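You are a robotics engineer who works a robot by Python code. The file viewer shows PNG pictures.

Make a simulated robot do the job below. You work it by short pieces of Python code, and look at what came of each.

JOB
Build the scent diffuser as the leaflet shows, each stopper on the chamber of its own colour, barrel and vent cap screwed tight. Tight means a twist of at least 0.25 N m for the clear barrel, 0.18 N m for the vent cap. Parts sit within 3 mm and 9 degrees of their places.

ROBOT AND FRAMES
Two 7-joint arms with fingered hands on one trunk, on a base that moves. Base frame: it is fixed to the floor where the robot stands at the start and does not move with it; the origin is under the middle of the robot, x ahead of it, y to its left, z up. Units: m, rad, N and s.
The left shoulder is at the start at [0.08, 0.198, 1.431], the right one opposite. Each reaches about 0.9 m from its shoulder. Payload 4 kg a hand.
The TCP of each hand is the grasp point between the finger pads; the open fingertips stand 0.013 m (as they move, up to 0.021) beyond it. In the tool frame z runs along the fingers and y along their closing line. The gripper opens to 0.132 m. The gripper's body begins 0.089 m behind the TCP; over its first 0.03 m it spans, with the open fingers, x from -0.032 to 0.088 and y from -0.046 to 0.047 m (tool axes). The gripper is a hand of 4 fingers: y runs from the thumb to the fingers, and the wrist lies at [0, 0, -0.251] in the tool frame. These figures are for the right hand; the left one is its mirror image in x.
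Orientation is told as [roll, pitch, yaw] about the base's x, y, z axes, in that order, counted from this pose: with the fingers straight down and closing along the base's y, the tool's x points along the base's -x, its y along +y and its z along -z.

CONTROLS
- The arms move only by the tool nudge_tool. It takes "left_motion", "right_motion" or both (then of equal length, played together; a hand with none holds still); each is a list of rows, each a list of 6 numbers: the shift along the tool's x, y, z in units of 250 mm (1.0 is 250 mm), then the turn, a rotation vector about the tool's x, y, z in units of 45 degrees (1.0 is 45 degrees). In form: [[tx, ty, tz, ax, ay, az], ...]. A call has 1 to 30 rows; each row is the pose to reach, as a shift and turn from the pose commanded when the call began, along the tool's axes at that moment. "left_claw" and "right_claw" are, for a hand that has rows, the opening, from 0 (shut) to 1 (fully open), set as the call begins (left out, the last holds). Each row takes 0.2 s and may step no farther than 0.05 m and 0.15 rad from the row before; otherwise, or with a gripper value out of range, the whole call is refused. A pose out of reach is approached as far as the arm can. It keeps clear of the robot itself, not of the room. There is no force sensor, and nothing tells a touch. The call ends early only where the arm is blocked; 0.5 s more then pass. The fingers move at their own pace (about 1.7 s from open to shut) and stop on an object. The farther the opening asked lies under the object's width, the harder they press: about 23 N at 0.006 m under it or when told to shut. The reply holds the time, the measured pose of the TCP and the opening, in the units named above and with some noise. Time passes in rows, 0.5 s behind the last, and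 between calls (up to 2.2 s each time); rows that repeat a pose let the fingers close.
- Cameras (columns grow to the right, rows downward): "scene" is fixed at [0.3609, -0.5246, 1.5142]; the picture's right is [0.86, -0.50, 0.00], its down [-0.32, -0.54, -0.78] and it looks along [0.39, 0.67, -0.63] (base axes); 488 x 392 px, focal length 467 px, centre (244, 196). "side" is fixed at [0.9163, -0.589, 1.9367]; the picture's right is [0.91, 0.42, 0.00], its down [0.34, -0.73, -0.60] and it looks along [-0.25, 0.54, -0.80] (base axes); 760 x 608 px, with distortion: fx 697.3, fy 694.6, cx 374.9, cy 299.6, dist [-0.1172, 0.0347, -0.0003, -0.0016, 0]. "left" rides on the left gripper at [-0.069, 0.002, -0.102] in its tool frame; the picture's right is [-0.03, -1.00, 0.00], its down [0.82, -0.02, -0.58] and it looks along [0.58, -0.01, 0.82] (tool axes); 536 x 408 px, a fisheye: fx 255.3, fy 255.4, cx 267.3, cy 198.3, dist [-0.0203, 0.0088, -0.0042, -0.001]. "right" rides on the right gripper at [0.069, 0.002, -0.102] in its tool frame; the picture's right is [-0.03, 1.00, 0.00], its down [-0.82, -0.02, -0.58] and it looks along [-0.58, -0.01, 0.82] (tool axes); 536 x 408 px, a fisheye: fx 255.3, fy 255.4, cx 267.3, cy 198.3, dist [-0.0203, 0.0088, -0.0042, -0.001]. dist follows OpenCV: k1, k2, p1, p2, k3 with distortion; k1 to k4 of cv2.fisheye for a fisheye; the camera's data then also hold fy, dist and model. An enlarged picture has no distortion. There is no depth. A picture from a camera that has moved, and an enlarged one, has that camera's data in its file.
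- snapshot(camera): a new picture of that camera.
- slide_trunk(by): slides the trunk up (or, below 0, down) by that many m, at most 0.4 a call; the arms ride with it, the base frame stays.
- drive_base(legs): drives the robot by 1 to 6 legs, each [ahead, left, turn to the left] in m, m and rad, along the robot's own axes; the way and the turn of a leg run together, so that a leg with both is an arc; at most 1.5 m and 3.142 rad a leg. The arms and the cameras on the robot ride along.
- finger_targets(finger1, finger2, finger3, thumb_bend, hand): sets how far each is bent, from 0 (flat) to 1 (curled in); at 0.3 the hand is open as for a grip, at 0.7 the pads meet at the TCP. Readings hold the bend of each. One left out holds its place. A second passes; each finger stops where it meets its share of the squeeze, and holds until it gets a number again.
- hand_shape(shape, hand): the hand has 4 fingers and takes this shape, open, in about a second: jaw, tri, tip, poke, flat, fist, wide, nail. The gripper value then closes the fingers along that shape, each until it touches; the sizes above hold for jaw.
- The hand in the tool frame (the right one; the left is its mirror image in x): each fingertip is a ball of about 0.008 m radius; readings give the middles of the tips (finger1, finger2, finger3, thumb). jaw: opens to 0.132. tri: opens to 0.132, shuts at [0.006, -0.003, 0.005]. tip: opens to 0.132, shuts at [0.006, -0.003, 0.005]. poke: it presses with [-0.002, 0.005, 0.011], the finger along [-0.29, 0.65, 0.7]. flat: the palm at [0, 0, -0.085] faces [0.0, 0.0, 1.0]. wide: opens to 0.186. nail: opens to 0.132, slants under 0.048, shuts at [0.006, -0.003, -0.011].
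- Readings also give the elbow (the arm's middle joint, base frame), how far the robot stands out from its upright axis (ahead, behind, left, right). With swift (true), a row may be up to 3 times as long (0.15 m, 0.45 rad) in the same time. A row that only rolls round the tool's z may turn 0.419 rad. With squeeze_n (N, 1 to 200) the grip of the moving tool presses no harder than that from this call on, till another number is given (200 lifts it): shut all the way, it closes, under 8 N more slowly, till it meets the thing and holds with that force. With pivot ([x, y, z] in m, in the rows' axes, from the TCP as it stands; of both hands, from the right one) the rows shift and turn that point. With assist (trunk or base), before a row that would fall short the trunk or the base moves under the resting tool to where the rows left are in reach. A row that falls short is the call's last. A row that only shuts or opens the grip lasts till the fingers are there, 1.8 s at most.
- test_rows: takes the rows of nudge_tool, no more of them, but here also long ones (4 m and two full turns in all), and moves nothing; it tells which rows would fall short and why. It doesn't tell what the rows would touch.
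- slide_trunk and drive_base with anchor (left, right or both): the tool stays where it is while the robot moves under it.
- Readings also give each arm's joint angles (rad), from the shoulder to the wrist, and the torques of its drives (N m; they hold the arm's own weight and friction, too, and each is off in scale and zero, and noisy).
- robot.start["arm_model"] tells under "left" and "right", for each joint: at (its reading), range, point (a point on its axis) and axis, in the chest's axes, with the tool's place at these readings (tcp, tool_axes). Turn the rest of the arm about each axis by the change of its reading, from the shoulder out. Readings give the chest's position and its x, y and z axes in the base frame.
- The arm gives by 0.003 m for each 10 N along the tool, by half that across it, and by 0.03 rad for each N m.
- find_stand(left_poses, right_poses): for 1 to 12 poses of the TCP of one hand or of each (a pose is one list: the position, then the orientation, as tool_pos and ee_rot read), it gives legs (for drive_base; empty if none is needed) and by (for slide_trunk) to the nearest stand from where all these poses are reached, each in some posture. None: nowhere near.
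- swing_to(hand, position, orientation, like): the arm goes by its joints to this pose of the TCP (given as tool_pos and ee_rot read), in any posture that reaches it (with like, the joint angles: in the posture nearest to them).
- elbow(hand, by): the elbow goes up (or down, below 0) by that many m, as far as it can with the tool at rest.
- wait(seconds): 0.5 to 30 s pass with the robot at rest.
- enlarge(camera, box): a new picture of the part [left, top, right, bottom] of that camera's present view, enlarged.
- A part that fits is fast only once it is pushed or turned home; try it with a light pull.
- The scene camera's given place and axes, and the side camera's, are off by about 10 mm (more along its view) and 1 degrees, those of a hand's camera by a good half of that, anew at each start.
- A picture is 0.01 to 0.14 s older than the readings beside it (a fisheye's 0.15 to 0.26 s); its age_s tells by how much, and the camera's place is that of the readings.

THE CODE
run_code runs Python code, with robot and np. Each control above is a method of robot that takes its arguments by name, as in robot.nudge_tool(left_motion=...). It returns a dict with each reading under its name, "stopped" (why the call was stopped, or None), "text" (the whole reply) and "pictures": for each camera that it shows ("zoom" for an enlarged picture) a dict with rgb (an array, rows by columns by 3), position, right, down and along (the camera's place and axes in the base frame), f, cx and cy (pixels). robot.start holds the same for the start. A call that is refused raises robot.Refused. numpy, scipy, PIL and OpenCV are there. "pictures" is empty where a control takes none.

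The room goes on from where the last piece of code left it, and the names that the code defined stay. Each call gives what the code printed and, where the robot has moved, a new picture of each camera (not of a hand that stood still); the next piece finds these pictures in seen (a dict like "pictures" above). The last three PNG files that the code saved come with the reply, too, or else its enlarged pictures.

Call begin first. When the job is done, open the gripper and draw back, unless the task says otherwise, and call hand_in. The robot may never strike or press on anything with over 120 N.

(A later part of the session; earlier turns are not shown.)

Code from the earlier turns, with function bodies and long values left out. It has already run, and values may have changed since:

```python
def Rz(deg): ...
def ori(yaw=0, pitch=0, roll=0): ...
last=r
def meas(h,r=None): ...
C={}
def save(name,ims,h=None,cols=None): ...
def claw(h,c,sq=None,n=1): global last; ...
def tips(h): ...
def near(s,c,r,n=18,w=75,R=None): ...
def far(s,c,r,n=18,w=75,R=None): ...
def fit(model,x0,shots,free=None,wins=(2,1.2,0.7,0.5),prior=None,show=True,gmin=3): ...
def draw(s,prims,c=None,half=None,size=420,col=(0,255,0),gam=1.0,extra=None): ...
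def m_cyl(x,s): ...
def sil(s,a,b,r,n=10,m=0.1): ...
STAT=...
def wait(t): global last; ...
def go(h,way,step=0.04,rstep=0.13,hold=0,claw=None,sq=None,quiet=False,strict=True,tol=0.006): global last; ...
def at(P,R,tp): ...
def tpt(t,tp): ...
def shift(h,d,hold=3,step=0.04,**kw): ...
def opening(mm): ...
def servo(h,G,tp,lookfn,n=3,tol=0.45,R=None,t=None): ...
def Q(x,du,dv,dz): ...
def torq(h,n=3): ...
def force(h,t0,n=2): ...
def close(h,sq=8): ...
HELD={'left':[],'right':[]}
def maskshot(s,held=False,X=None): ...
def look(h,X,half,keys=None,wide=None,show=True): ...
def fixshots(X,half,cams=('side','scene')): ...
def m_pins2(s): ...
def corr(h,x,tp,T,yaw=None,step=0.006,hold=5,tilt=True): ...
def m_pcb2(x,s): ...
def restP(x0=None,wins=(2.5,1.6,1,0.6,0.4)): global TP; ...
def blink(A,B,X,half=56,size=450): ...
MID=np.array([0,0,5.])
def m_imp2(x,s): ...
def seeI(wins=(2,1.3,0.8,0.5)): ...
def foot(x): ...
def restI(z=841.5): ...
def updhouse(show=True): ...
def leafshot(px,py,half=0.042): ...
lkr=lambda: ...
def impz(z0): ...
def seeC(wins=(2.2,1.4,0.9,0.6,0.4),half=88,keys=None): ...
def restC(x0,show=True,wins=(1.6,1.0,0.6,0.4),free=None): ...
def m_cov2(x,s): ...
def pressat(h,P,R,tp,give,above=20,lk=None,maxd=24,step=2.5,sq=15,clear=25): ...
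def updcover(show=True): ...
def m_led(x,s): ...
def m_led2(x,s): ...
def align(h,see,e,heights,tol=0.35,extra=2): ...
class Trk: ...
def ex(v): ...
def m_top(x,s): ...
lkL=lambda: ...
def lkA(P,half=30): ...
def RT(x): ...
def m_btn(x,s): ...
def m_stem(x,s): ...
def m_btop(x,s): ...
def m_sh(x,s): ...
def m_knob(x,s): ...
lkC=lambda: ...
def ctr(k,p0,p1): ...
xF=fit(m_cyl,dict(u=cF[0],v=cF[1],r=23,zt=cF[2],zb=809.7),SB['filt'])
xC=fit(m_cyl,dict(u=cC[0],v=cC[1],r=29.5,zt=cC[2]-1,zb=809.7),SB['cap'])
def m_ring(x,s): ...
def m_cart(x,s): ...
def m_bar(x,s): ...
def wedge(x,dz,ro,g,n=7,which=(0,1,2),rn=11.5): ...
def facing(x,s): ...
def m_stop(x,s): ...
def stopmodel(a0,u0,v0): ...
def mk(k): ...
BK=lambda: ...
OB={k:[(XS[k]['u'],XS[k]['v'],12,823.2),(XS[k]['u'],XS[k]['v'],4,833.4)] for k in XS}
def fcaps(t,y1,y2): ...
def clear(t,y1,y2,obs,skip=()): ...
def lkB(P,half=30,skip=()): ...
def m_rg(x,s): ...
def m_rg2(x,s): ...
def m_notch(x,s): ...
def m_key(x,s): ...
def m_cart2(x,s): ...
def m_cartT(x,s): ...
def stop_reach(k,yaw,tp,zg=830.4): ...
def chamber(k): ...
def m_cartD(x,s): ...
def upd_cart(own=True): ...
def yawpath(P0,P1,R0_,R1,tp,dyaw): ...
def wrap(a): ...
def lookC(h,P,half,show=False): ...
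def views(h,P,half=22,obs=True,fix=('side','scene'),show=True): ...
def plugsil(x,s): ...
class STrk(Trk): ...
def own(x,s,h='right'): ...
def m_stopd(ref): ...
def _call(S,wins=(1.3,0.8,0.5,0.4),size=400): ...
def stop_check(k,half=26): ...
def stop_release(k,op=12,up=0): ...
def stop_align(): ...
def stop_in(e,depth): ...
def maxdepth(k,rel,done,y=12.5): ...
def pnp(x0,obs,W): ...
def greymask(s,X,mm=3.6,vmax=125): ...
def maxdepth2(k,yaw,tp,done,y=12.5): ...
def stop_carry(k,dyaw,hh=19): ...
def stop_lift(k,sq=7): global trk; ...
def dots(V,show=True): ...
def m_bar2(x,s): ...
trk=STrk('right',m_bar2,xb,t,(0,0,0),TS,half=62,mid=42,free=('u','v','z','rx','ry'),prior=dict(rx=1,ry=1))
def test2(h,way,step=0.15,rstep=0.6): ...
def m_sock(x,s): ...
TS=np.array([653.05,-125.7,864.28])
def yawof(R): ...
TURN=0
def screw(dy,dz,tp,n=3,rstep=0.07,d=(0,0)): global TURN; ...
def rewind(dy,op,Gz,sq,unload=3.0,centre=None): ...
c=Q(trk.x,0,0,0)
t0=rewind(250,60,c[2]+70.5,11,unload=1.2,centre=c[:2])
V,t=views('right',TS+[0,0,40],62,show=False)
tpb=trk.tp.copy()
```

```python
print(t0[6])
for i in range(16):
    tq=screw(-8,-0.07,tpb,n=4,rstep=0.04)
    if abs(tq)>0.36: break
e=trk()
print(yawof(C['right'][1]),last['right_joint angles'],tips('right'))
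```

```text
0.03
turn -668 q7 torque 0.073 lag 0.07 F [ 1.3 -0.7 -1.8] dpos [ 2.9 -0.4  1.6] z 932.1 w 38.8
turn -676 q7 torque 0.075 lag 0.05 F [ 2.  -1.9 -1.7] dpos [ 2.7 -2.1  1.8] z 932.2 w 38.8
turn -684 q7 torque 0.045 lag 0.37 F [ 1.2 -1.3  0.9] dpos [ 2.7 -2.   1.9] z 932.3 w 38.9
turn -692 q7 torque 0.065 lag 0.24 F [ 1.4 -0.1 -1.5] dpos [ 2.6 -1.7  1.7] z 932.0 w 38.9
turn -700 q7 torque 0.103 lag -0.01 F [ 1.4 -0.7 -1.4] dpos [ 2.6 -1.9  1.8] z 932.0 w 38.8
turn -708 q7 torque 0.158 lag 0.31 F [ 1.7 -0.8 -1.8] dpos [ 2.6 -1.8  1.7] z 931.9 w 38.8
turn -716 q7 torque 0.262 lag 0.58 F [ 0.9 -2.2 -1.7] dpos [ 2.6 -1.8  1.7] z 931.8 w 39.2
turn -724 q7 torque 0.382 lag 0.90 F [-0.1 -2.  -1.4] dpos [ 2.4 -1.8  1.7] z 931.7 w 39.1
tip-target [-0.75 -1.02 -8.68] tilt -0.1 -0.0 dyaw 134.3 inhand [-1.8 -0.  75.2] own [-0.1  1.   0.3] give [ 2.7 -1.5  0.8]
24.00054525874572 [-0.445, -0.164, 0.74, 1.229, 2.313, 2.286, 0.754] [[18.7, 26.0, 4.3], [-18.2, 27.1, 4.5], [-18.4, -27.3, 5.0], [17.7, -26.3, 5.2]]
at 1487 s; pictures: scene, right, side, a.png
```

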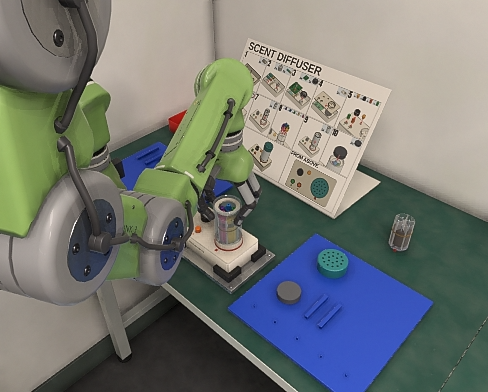

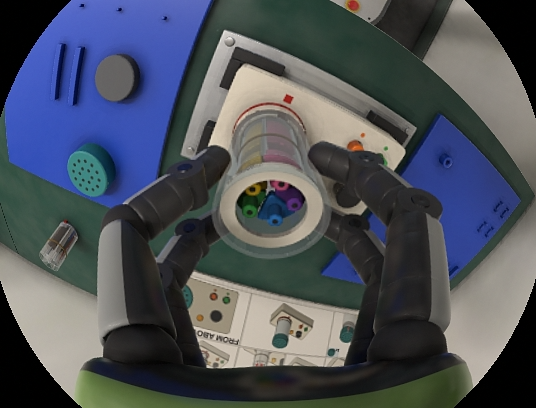

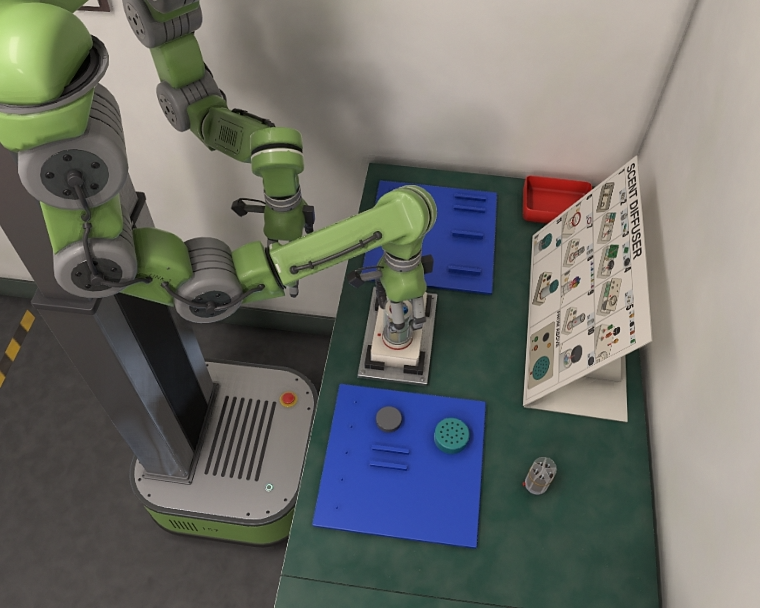

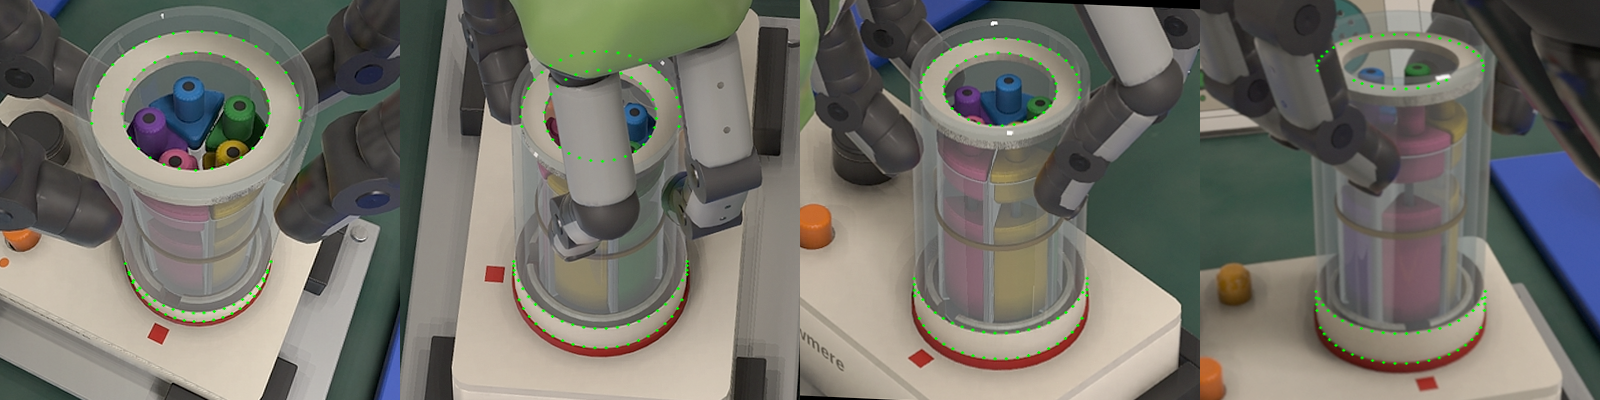

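```python
for i in range(3):
    tq=screw(-5,-0.04,tpb,n=5,rstep=0.03)
    if abs(tq)>0.5: break
e=trk(); print(tips('right'))
```

```text
turn -729 q7 torque 0.508 lag 0.86 F [ 1.6 -0.3 -1.6] dpos [ 2.6 -1.6 -0.1] z 929.9 w 39.3
tip-target [-0.69 -1.03 -8.55] tilt -0.1 -0.1 dyaw 129.2 inhand [-1.4 -0.1 75. ] own [0.4 0.9 0. ] give [ 2.9 -1.4  0.7]
[[18.7, 26.0, 4.3], [-18.2, 27.1, 4.5], [-17.7, -25.5, 5.1], [17.7, -26.3, 5.2]]
at 1491 s; pictures: scene, right, side, a.png
```

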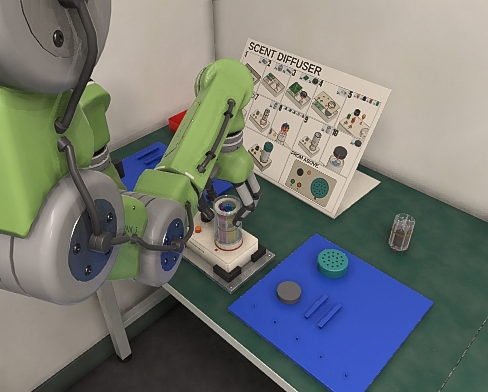

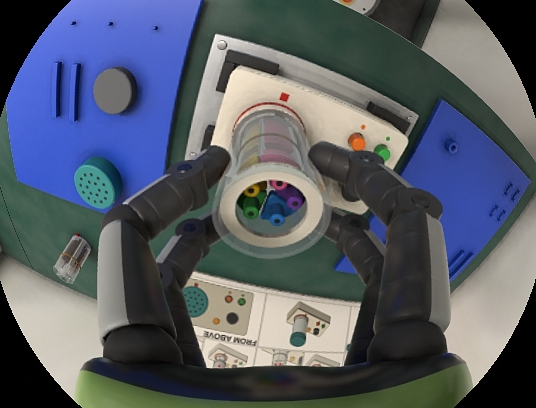

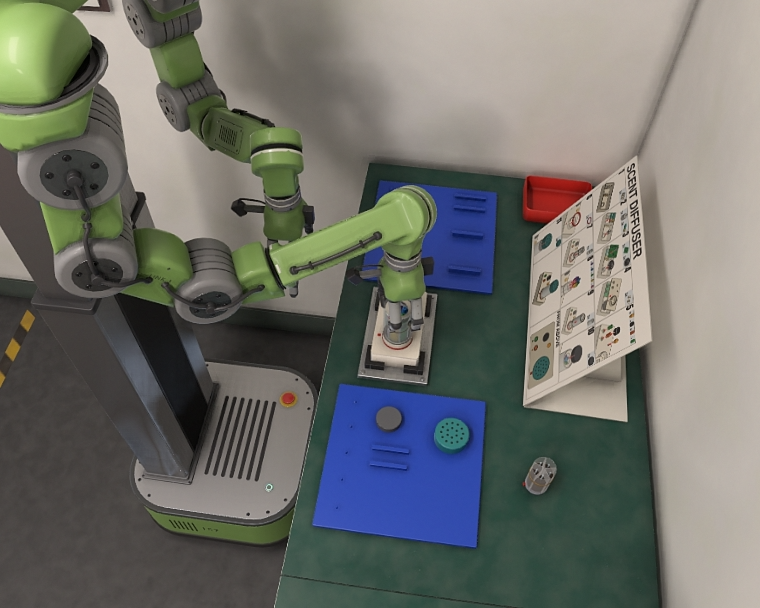

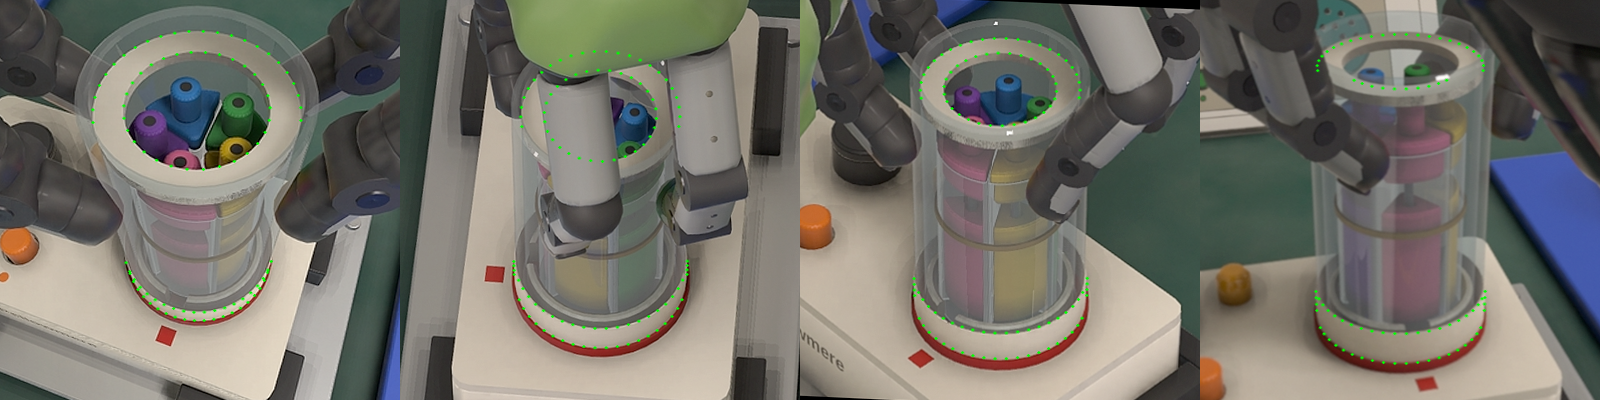

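```python
a=torq('right',5)[6]; claw('right',opening(58)); wait(0.5); b=torq('right',6); print('held %.3f released %.3f -> net %.3f'%(a,b[6],a-b[6]))
t0=b; close('right',11); T0=TURN
for i in range(6):
    tq=screw(-2,0,tpb,n=4,rstep=0.03)
    if abs(tq)>0.36: break
```

```text
held 0.504 released 0.068 -> net 0.436
closed 0.0384 [[17.8, 26.6, 4.6], [-18.5, 27.9, 4.6], [-17.5, -27.1, 5.4], [18.1, -26.0, 4.9]]
turn -731 q7 torque 0.167 lag 0.51 F [-0.1 -1.6  2.2] dpos [ 2.5 -2.2 -0.5] z 929.5 w 38.0
turn -733 q7 torque 0.342 lag 0.50 F [ 1. -0.  1.] dpos [ 2.4 -2.  -0.6] z 929.4 w 37.5
turn -735 q7 torque 0.437 lag 0.84 F [ 0.7 -0.9  1.4] dpos [ 2.4 -2.2 -0.7] z 929.3 w 37.5
at 1507 s; pictures: scene, right, side
```

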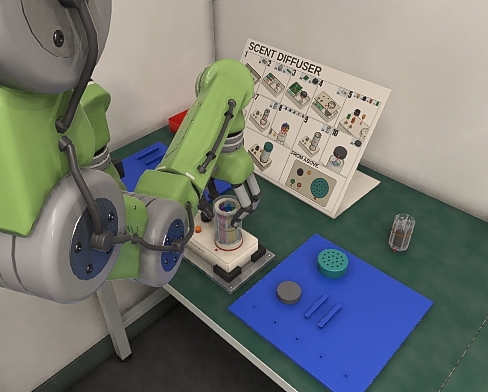

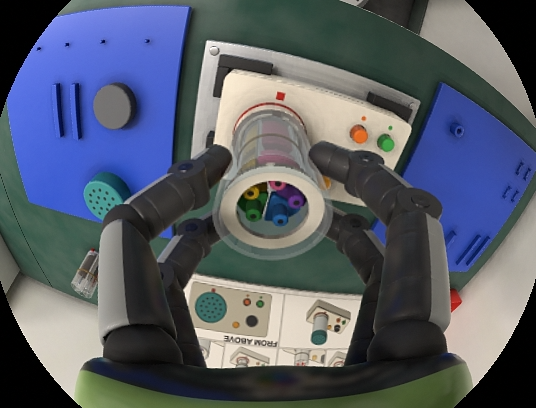

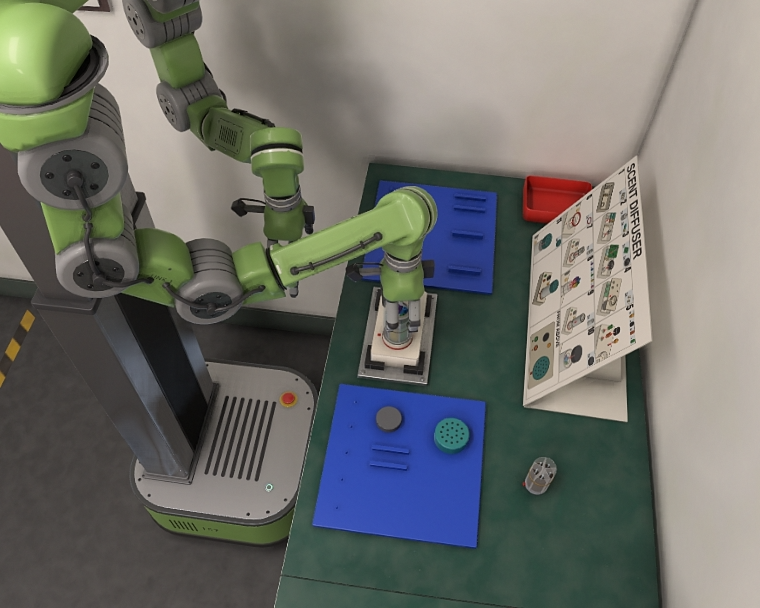

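```python
claw('right',opening(58)); wait(0.5); HELD['right']=[]
shift('right',[0,0,62],step=0.01,hold=3)
F=updcover()
V,t=views('right',TS+[0,0,45],62,show=False)
for s in V: greymask(s,TS+[0,0,45])
BR=fit(m_bar2,dict(trk.x,a=0),V,free=['u','v','z','rx','ry'],wins=(1.3,0.8,0.5))
ims=[draw(s,m_bar2(BR,s),TS+[0,0,40],62,400,gam=0.8) for s in V]
del STAT['cart']; STAT['cart']=lambda s:m_bar2(BR,s)[2:4]+([m_bar2(BR,s)[0]] if LEDGE else []); LEDGE=True
GF=np.array([xF['u'],xF['v'],819.5]); R=ori(0)
go('right',[([0.655,-0.2,1.0],ori(10)),at(GF+[0,0,170],R,MID),at(GF+[0,0,40],R,MID)],claw=opening(46),hold=4,quiet=True)
lk=lambda: look('right',GF,45,BK()+['jig'],[(np.array([690,-330,815]),140)],show=False)
S,t=lk(); e=GF+[0,0,40]-tpt(t,MID); print(e.round(1)); shift('right',[e[0],e[1],0],hold=2); shift('right',[0,0,e[2]-38],step=0.012,hold=4)
t=servo('right',GF,MID,lk,n=3,tol=0.6); print((GF-tpt(meas('right'),MID)).round(1))
S,t=lk(); V=[S[0]]+fixshots(GF,45)
save('a.png',ims+[draw(s,m_cyl(xF,s),GF,45,400,gam=0.8) for s in V],cols=4)
```

```text
u=653.04(±0.03) v=-90.40(±0.06) a=-1.13(±0.05) | inl 167/302 med 0.09
u=652.36(±0.07) v=-126.42(±0.06) z=855.20(±0.08) rx=-0.35(±0.06) ry=0.36(±0.07) | inl 172/380 med 0.14
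[-2.7  3.1 -0.4]
DEVIATION right pos [ 655.8 -280.3  827.8] dpos [ 3.7 -4.4  1.7] drot(deg) [0.17 0.23 0.03] w 45.8
 err [-0.63  0.28 -3.21]
 err [ 0.47 -0.83 -0.45]
 err [-1.12 -0.59  1.14]
 err [ 0.91  0.82 -0.07]
[-0.   0.6  1.3]
at 1519 s; pictures: scene, right, side, a.png
```

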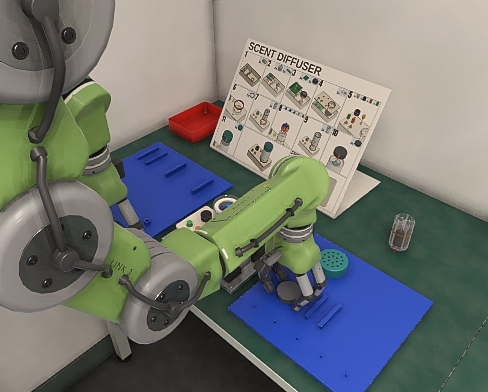

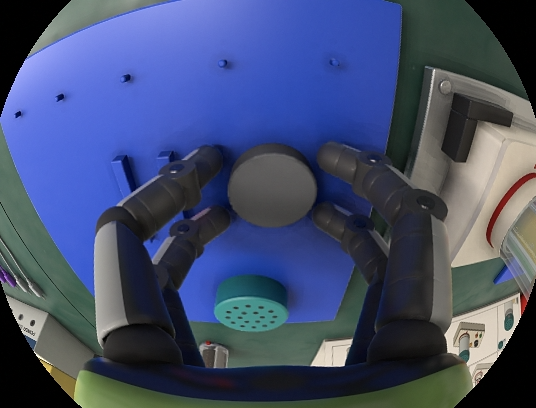

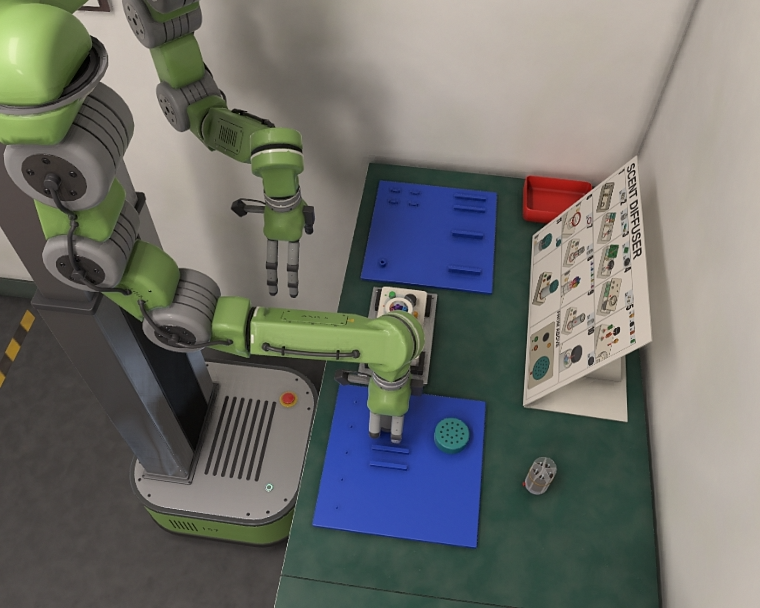

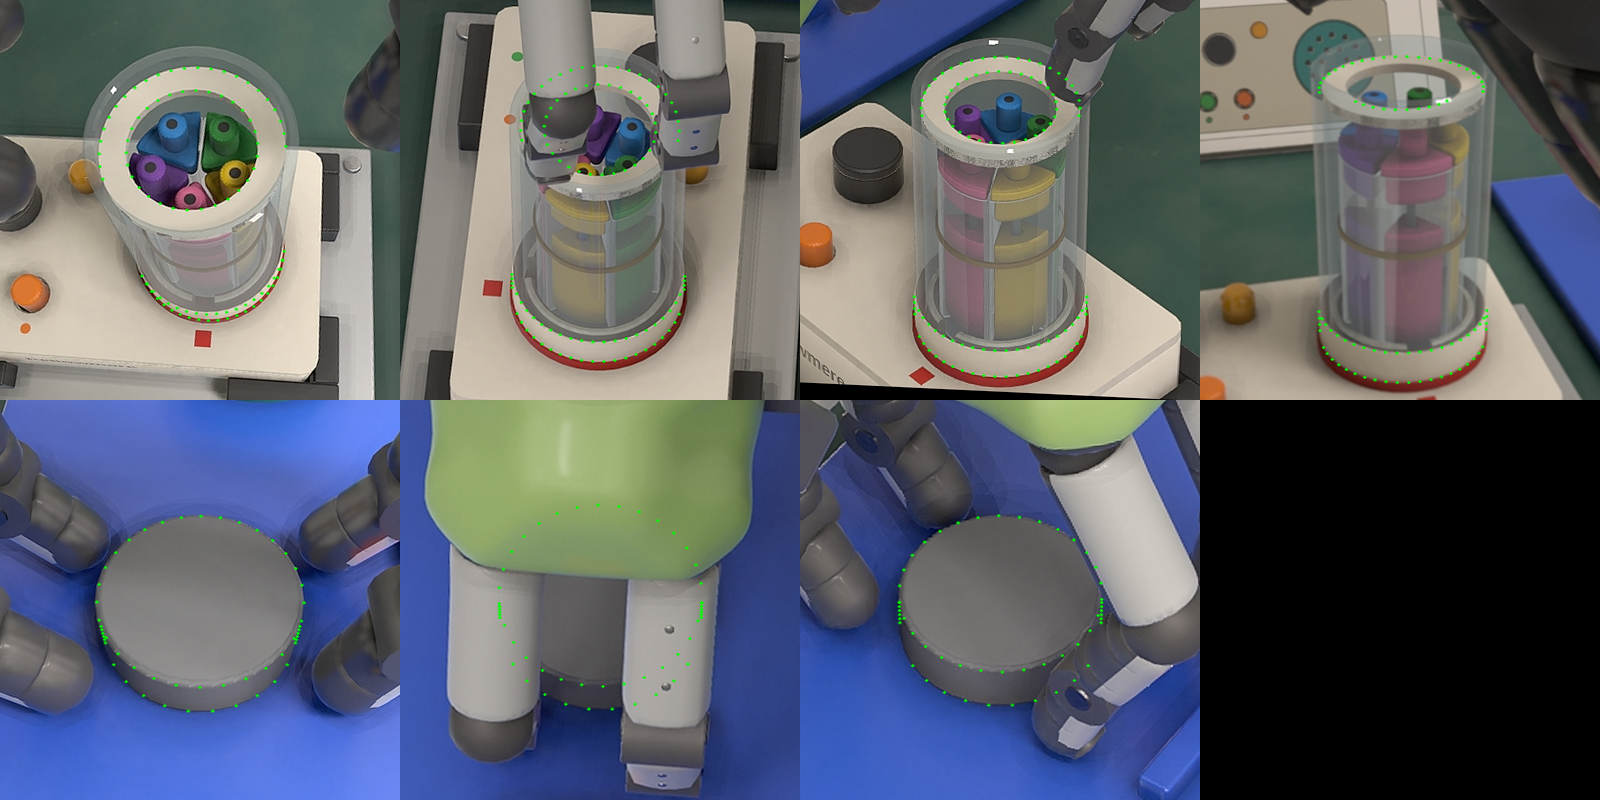

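```python
C['right'][0]=C['right'][0]+np.array([3.0,-2.5,0.3])/1000
shift('right',[0.4,0.5,0.2],hold=3)
close('right',10); del STAT['B_filt']; del OB['filt']
FH=12.6
def m_filt(x,s):
    x=own(x,s); R=RT(x)
    return [far(s,Q(x,0,0,FH-0.1),22.7,24,100,R),near(s,Q(x,0,0,FH-0.3),22.5,14,60,R),near(s,Q(x,0,0,0.5),22.78,20,70,R)]+sil(s,Q(x,0,0,1),Q(x,0,0,FH-1),22.85,4,0.1)
S,t=lk(); V=[S[0]]+fixshots(GF,45)
xf=fit(m_filt,dict(u=xF['u'],v=xF['v'],z=809.7,rx=0,ry=0,a=0),V,free=['u','v','z','rx','ry'],wins=(2,1.3,0.8,0.5))
trk=STrk('right',m_filt,xf,t,(0,0,0),Q(BR,0,0,92.5),half=40,mid=4,free=('u','v','z','rx','ry'),prior=dict(rx=1.5,ry=1.5)); trk.ref={}; trk.A=0; trk.grey=False
print(trk.tp,tips('right'))
HELD['right']=[(trk.tp+[dx,dy,-6],trk.tp+[-dx,-dy,-6],10) for dx,dy in((16,0),(0,16),(11,11),(11,-11))]
shift('right',[0,0,15],step=0.005,hold=0); P0=tpt(C['right'],trk.tp); P0[2]=985
R=ori(-75)
go('right',[at(P0,C['right'][1],trk.tp),at(trk.T+[0,0,38],R,trk.tp),at(trk.T+[0,0,24],R,trk.tp)],step=0.025,hold=5,quiet=True)
def m_btop2(x,s):
    c=lambda z:[x['u'],x['v'],x['z']+z]
    return [near(s,c(-5.2),16.88,14,70),far(s,c(-5.2),16.88,14,70),far(s,c(-5.2),23.94,20,100),far(s,c(0),26.92,16,90)]
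V,t=views('right',trk.T,40,show=True)
for s in V: maskshot(s,True)
xt=fit(m_btop2,dict(u=trk.T[0],v=trk.T[1],z=trk.T[2]),V,wins=(1.3,0.8,0.5)); print(trk.T)
trk.T=np.array([xt['u'],xt['v'],xt['z']]); save('b.png',[draw(s,m_btop2(xt,s),trk.T,40,400,gam=0.8) for s in V])
e=trk(wins=(2,1.3,0.8,0.5))
```

```text
closed 0.0295 [[17.7, 20.4, 5.5], [-18.4, 20.6, 5.2], [-18.1, -22.1, 4.1], [19.3, -21.9, 5.3]]
u=655.49(±0.16) v=-279.64(±0.11) z=809.92(±0.20) rx=-0.48(±0.43) ry=-1.51(±0.33) | inl 80/198 med 0.10
[-0.9701 -0.9201 14.8044] [[17.7, 20.4, 5.5], [-18.4, 20.6, 5.2], [-18.1, -22.1, 4.1], [19.3, -21.9, 5.3]]
Traceback (most recent call last):
  File "code142", line 15, in views
    S,t=lookC(h,P,half,show); F=fixshots(P,half,fix)
        ~~~~~^^^^^^^^^^^^^^^
  File "code142", line 12, in lookC
    return look(h,P,half,[k for k in keys if k in STAT],[(np.array([653,-110,840]),110),(np.array([690,-330,815]),110)] if h=='right' else [(np.array([653,-110,850]),100)],show=show)
  File "code50", line 29, in look
    S=[shot(h,np.array(X)/1000,half/1000)]
       ~~~~^^^^^^^^^^^^^^^^^^^^^^^^^^^^^^
  File "code12", line 24, in shot
    X=np.array(X,float); p,R=campose(cam); H,W=P0[cam]['rgb'].shape[:2]
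                                               ~~^^^^^
IndexError: only integers, slices (`:`), ellipsis (`...`), numpy.newaxis (`None`) and integer or boolean arrays are valid indices
at 1529 s; pictures: scene, right, side, 3400_zoom.png, 3401_zoom.png, 3402_zoom.png
```

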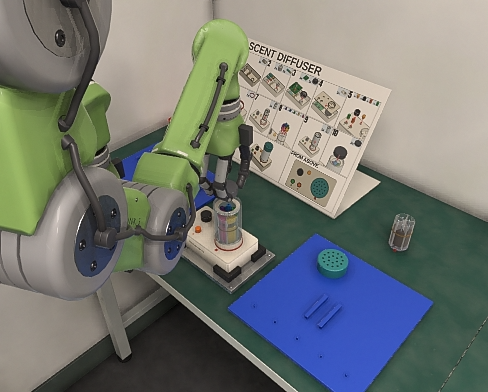

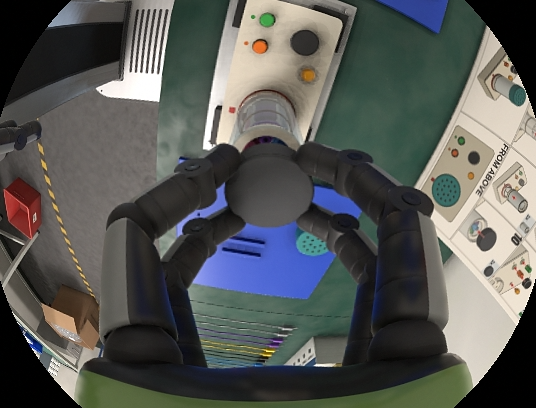

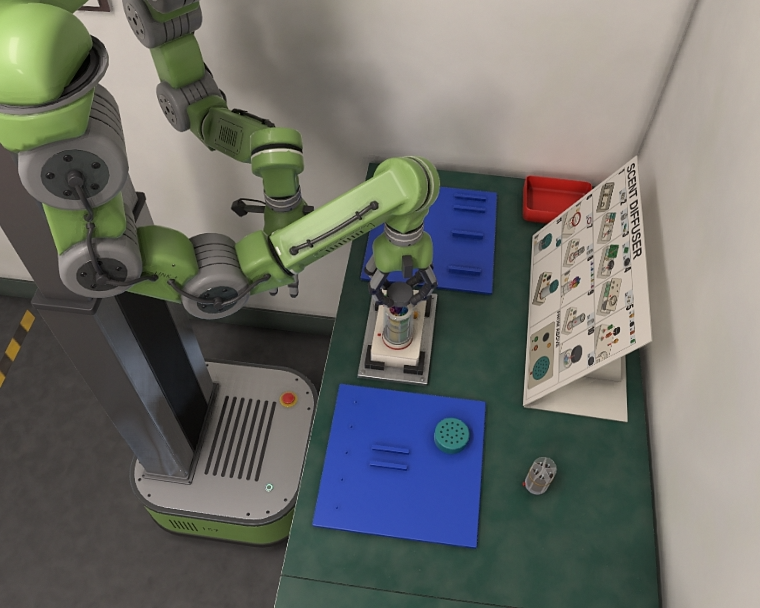

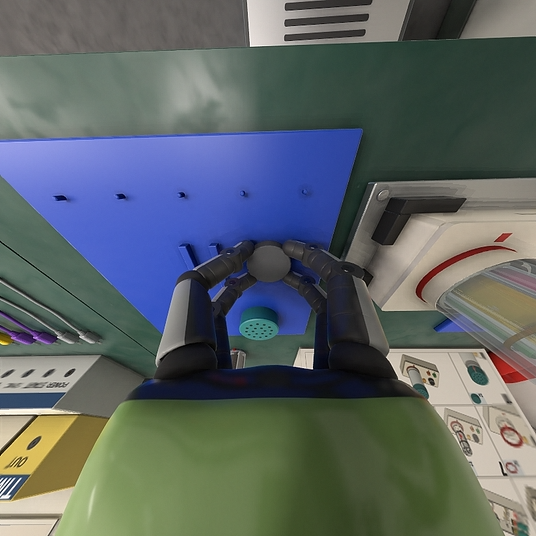

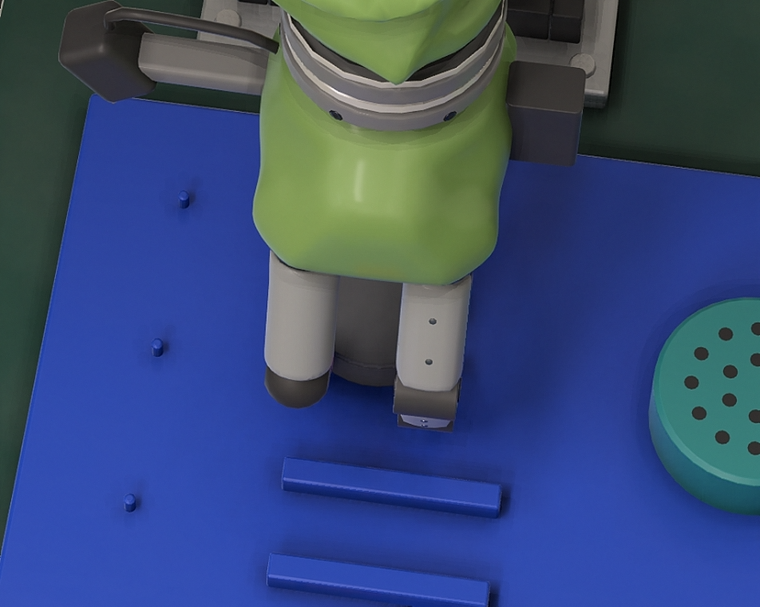

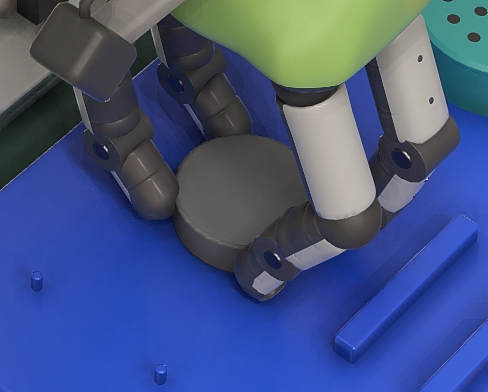

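```python
P0=robot.start['pictures']; print(list(P0),{k:P0[k]['rgb'].shape for k in P0})
V,t=views('right',trk.T,40,show=True)
for s in V: maskshot(s,True)
xt=fit(m_btop2,dict(u=trk.T[0],v=trk.T[1],z=trk.T[2]),V,wins=(1.3,0.8,0.5)); print(trk.T)
trk.T=np.array([xt['u'],xt['v'],xt['z']]); save('b.png',[draw(s,m_btop2(xt,s),trk.T,40,400,gam=0.8) for s in V])
e=trk(wins=(2,1.3,0.8,0.5))
```

```text
['scene', 'right', 'left', 'side'] {'scene': (392, 488, 3), 'right': (408, 536, 3), 'left': (408, 536, 3), 'side': (608, 760, 3)}
loc right [ 653.6 -122.7  987.2] -cmd [0.  2.  0.7] [-0.08 -0.16 -0.2 ] -meas [0.8 0.8 0.4] [-0.08 -0.16 -0.23] inl 307/645
u=652.32(±0.07) v=-126.44(±0.07) z=948.21(±0.10) | inl 89/256 med 0.07
[ 652.9482 -125.8611  947.6957]
tip-target [ 0.49  3.57 25.11] tilt 0.4 -0.9 dyaw -75.0 inhand [-0.  -0.5 13.3] own [ 0.3 -0.   0.6] give [-0.3  2.   0.1]
at 1529 s; pictures: b.png, a.png
```

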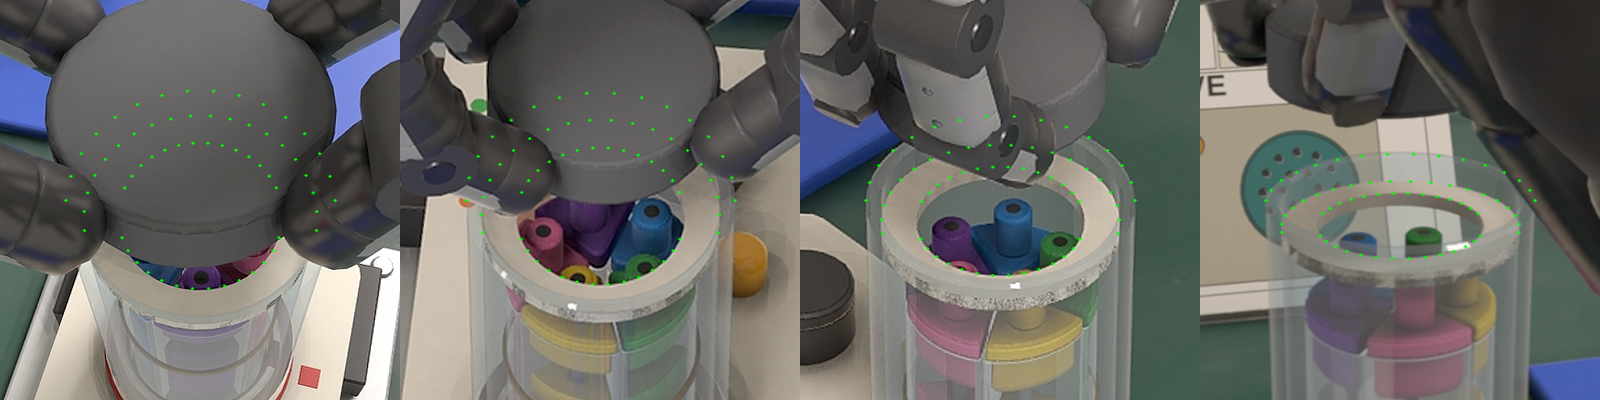

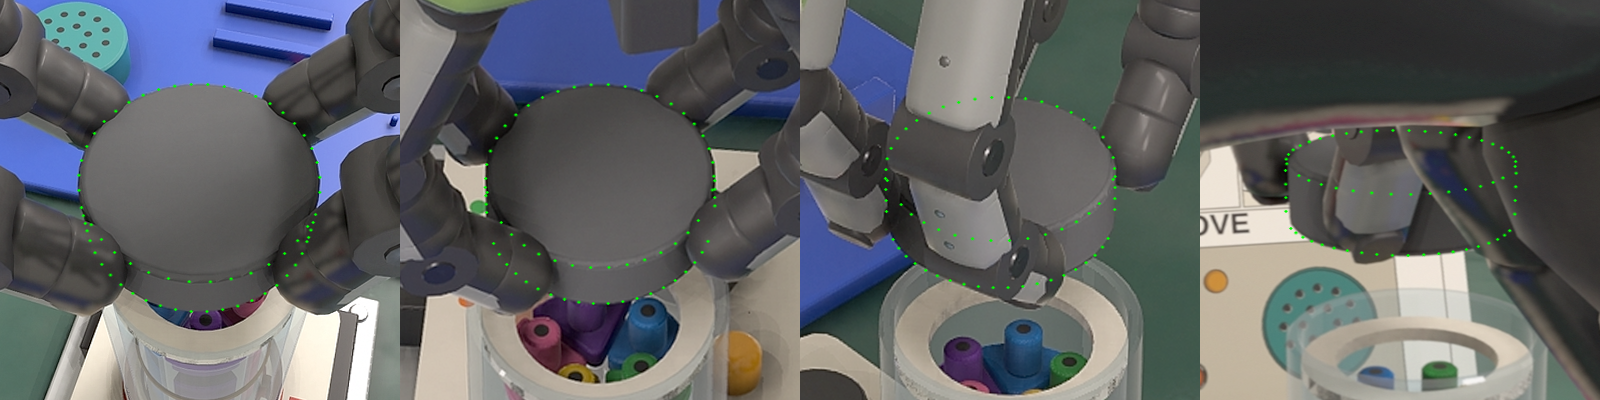

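```python
corr('right',trk.x,trk.tp,trk.T+[0,0,10]); e=trk()
e=align('right',trk,e,[5,2.2],tol=0.3,extra=2)
t0=torq('right',3)
for i in range(3):
    shift('right',[-e[0]*0.5,-e[1]*0.5,-e[2]-0.6] if i==0 else [0,0,-1.0],step=0.001,hold=4); fz=force('right',t0); print(fz[:3].round(2)); e=trk()
    if fz[2]<-2.0: break
```

```text
tip-target [ 1.18 -1.97 10.17] tilt -0.9 -1.0 dyaw -74.8 inhand [-0.4 -0.5 13.7] own [0.1 0.5 0.3] give [0.7 0.4 0.7]
tip-target [-0.25 -0.32  3.71] tilt -0.5 0.2 dyaw -74.7 inhand [-0.2 -0.6 13.4] own [ 0.3 -1.5 -0.1] give [ 0.5  0.  -0.9]
tip-target [-0.89  0.31  2.75] tilt -0.8 0.5 dyaw -74.8 inhand [-0.2 -0.7 13.5] own [-0.   0.4  0.6] give [-0.2  0.5 -0.2]
tip-target [-0.48 -0.19  1.74] tilt -0.9 0.7 dyaw -74.8 inhand [-0.2 -0.7 13.6] own [0.2 0.5 0.1] give [-0.6  0.4 -0.4]
tip-target [0.54 0.18 1.15] tilt -0.9 0.8 dyaw -74.8 inhand [-0.2 -0.7 13.5] own [-0.   0.6  0.2] give [ 0.   0.5 -0.7]
[-0.23 -0.24 -2.16]
tip-target [-0.14  0.38 -0.06] tilt -1.0 0.6 dyaw -74.9 inhand [-0.3 -0.7 13.6] own [-0.1 -0.   0.4] give [-0.4  0.9 -0.1]
at 1541 s; pictures: scene, right, side, a.png
```

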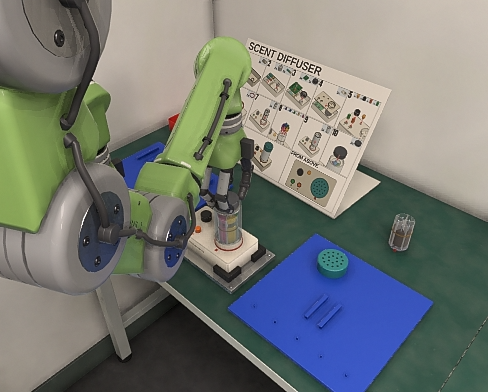

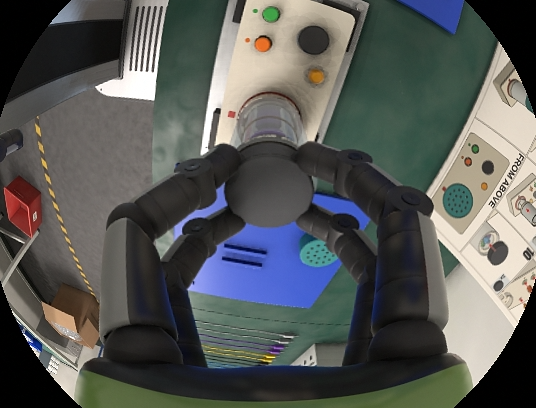

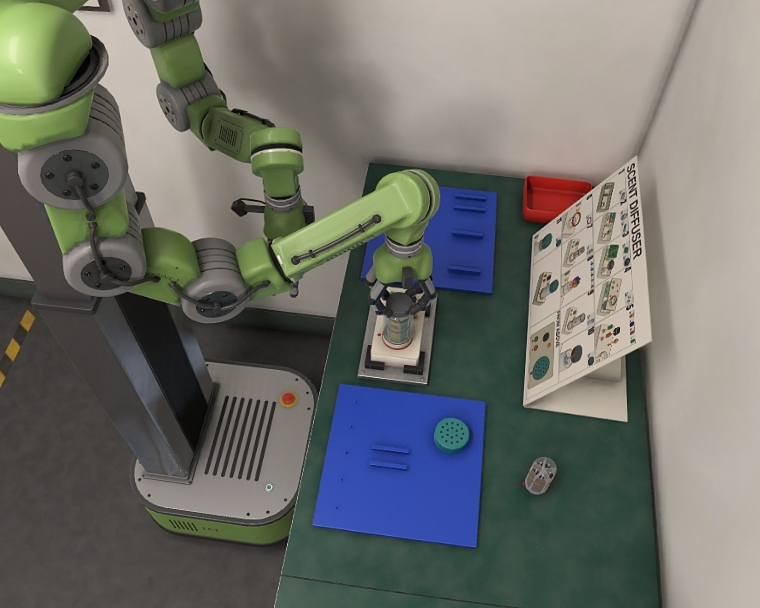

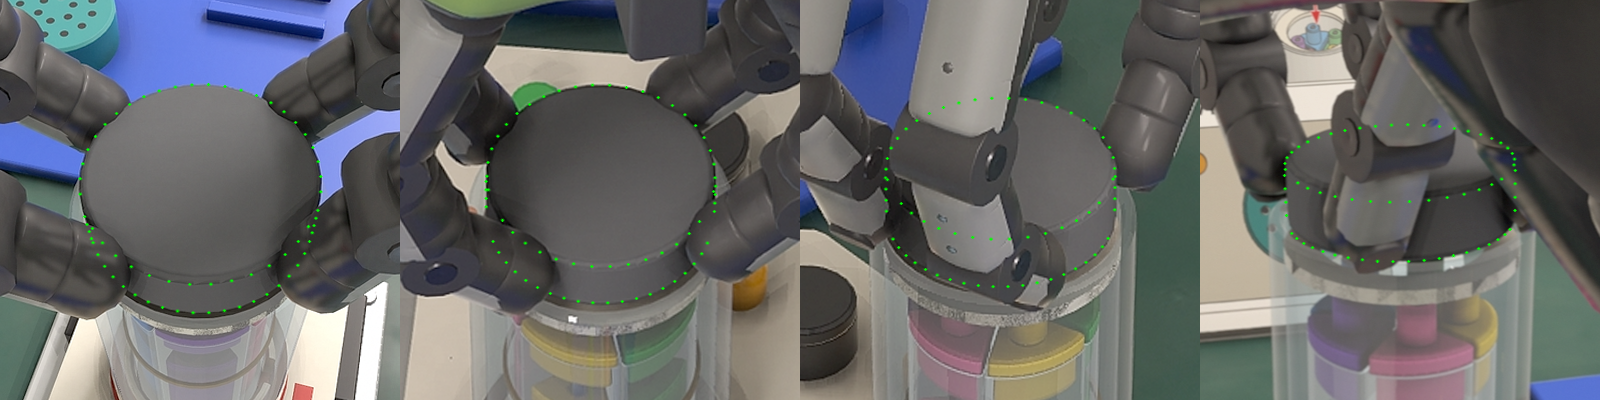

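```python
shift('right',[0,-0.15,-0.8],step=0.001,hold=3); print(force('right',t0)[:3].round(1))
claw('right',opening(46)); wait(0.5); HELD['right']=[]; LEDGE=False
shift('right',[0,0,42],step=0.008,hold=3)
P=trk.T+[0,0,2]; V,t=views('right',P,40,show=False)
def m_ftop(x,s): return m_filt(x,s)[:2]
FT=fit(m_ftop,dict(u=trk.T[0],v=trk.T[1],z=trk.T[2]-5.2,rx=0,ry=0),V,wins=(2,1.3,0.8,0.5)); print(trk.T-[0,0,5.2])
save('a.png',[draw(s,m_ftop(FT,s),P,40,420,gam=0.7) for s in V])
```

```text
[-0.4 -0.2 -1.7]
u=651.92(±0.07) v=-126.55(±0.08) z=943.72(±0.06) rx=-0.05(±0.23) ry=-0.86(±0.20) | inl 108/152 med 0.09
[ 652.3191 -126.4361  943.0091]
at 1547 s; pictures: scene, right, side, a.png
```

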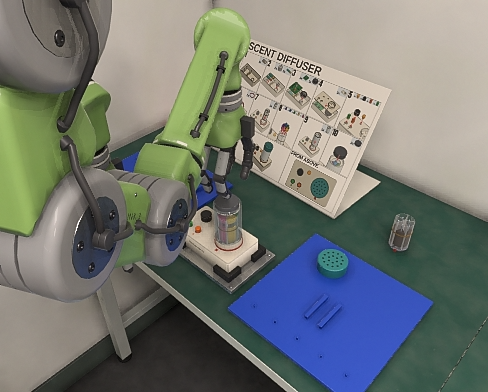

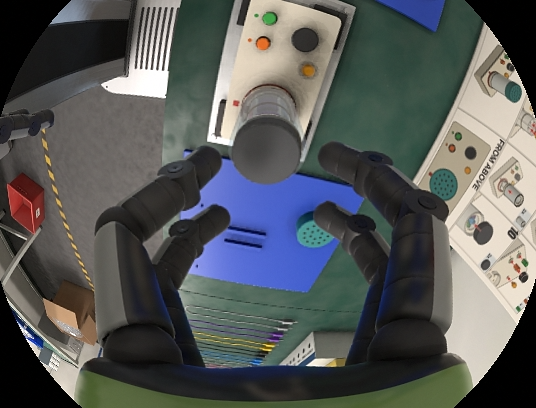

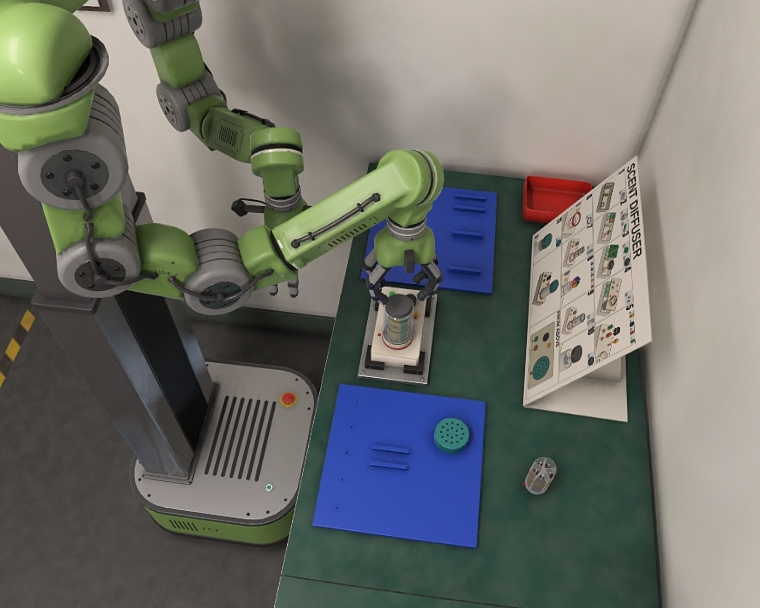

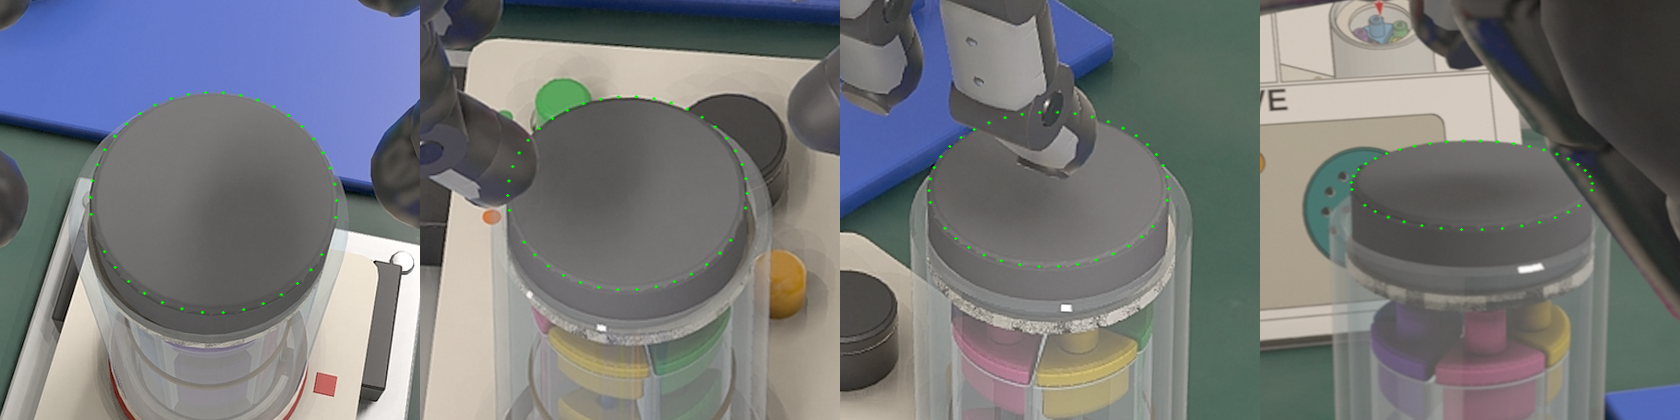

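```python
R=C['right'][1].copy()
pressat('right',[FT['u'],FT['v'],FT['z']+12.6+8.2],R,MID,give=5.5,above=12,lk=lambda:lookC('right',P,40),maxd=14,step=2.0,sq=10,clear=35)
V,t=views('right',P,40,show=False); FT=fit(m_ftop,FT,V,wins=(1.5,0.8,0.5))
ims=[draw(s,m_ftop(FT,s),P,40,400,gam=0.7) for s in V]
GC=np.array([xC['u'],xC['v'],822.5]); R=ori(45)
go('right',[([0.66,-0.17,1.02],ori(-50)),at(GC+[0,0,175],ori(10),MID),at(GC+[0,0,45],R,MID)],claw=opening(64),hold=4,quiet=True)
lk=lambda: look('right',GC,50,BK()+['jig'],[(np.array([720,-330,815]),140)],show=False)
S,t=lk(); e=GC+[0,0,45]-tpt(t,MID); print(e.round(1)); shift('right',[e[0],e[1],0],hold=2); shift('right',[0,0,e[2]-43],step=0.012,hold=4)
t=servo('right',GC,MID,lk,n=3,tol=0.6); print((GC-tpt(meas('right'),MID)).round(1))
S,t=lk(); V=[S[0]]+fixshots(GC,50)
save('a.png',ims+[draw(s,m_cyl(xC,s),GC,50,400,gam=0.8) for s in V],cols=4)
```

```text
press cmd:moved/force 2:0.2/2N 4:1.4/6N 6:1.7/11N 8:1.9/14N | give 6.1 right pos [ 652.1 -127.5  970.2] dpos [0.5 1.2 7. ] drot(deg) [-0.19 -0.58 -0.08] w 0.1 [[18.3, 5.6, 5.1], [-17.7, 4.3, 5.1], [-18.1, -5.9, 5.9], [17.9, -5.6, 3.6]]
u=651.64(±0.12) v=-126.87(±0.08) z=943.84(±0.07) rx=-0.10(±0.19) ry=-0.13(±0.17) | inl 92/152 med 0.09
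[ 0.4  0.7 -2.3]
 err [ 1.51 -0.37 -0.97]
 err [-1.33 -0.46  1.48]
 err [ 0.16 -0.69 -0.23]
 err [ 0.14  0.4  -0.19]
[0.1 0.9 1. ]
at 1568 s; pictures: scene, right, side, a.png
```

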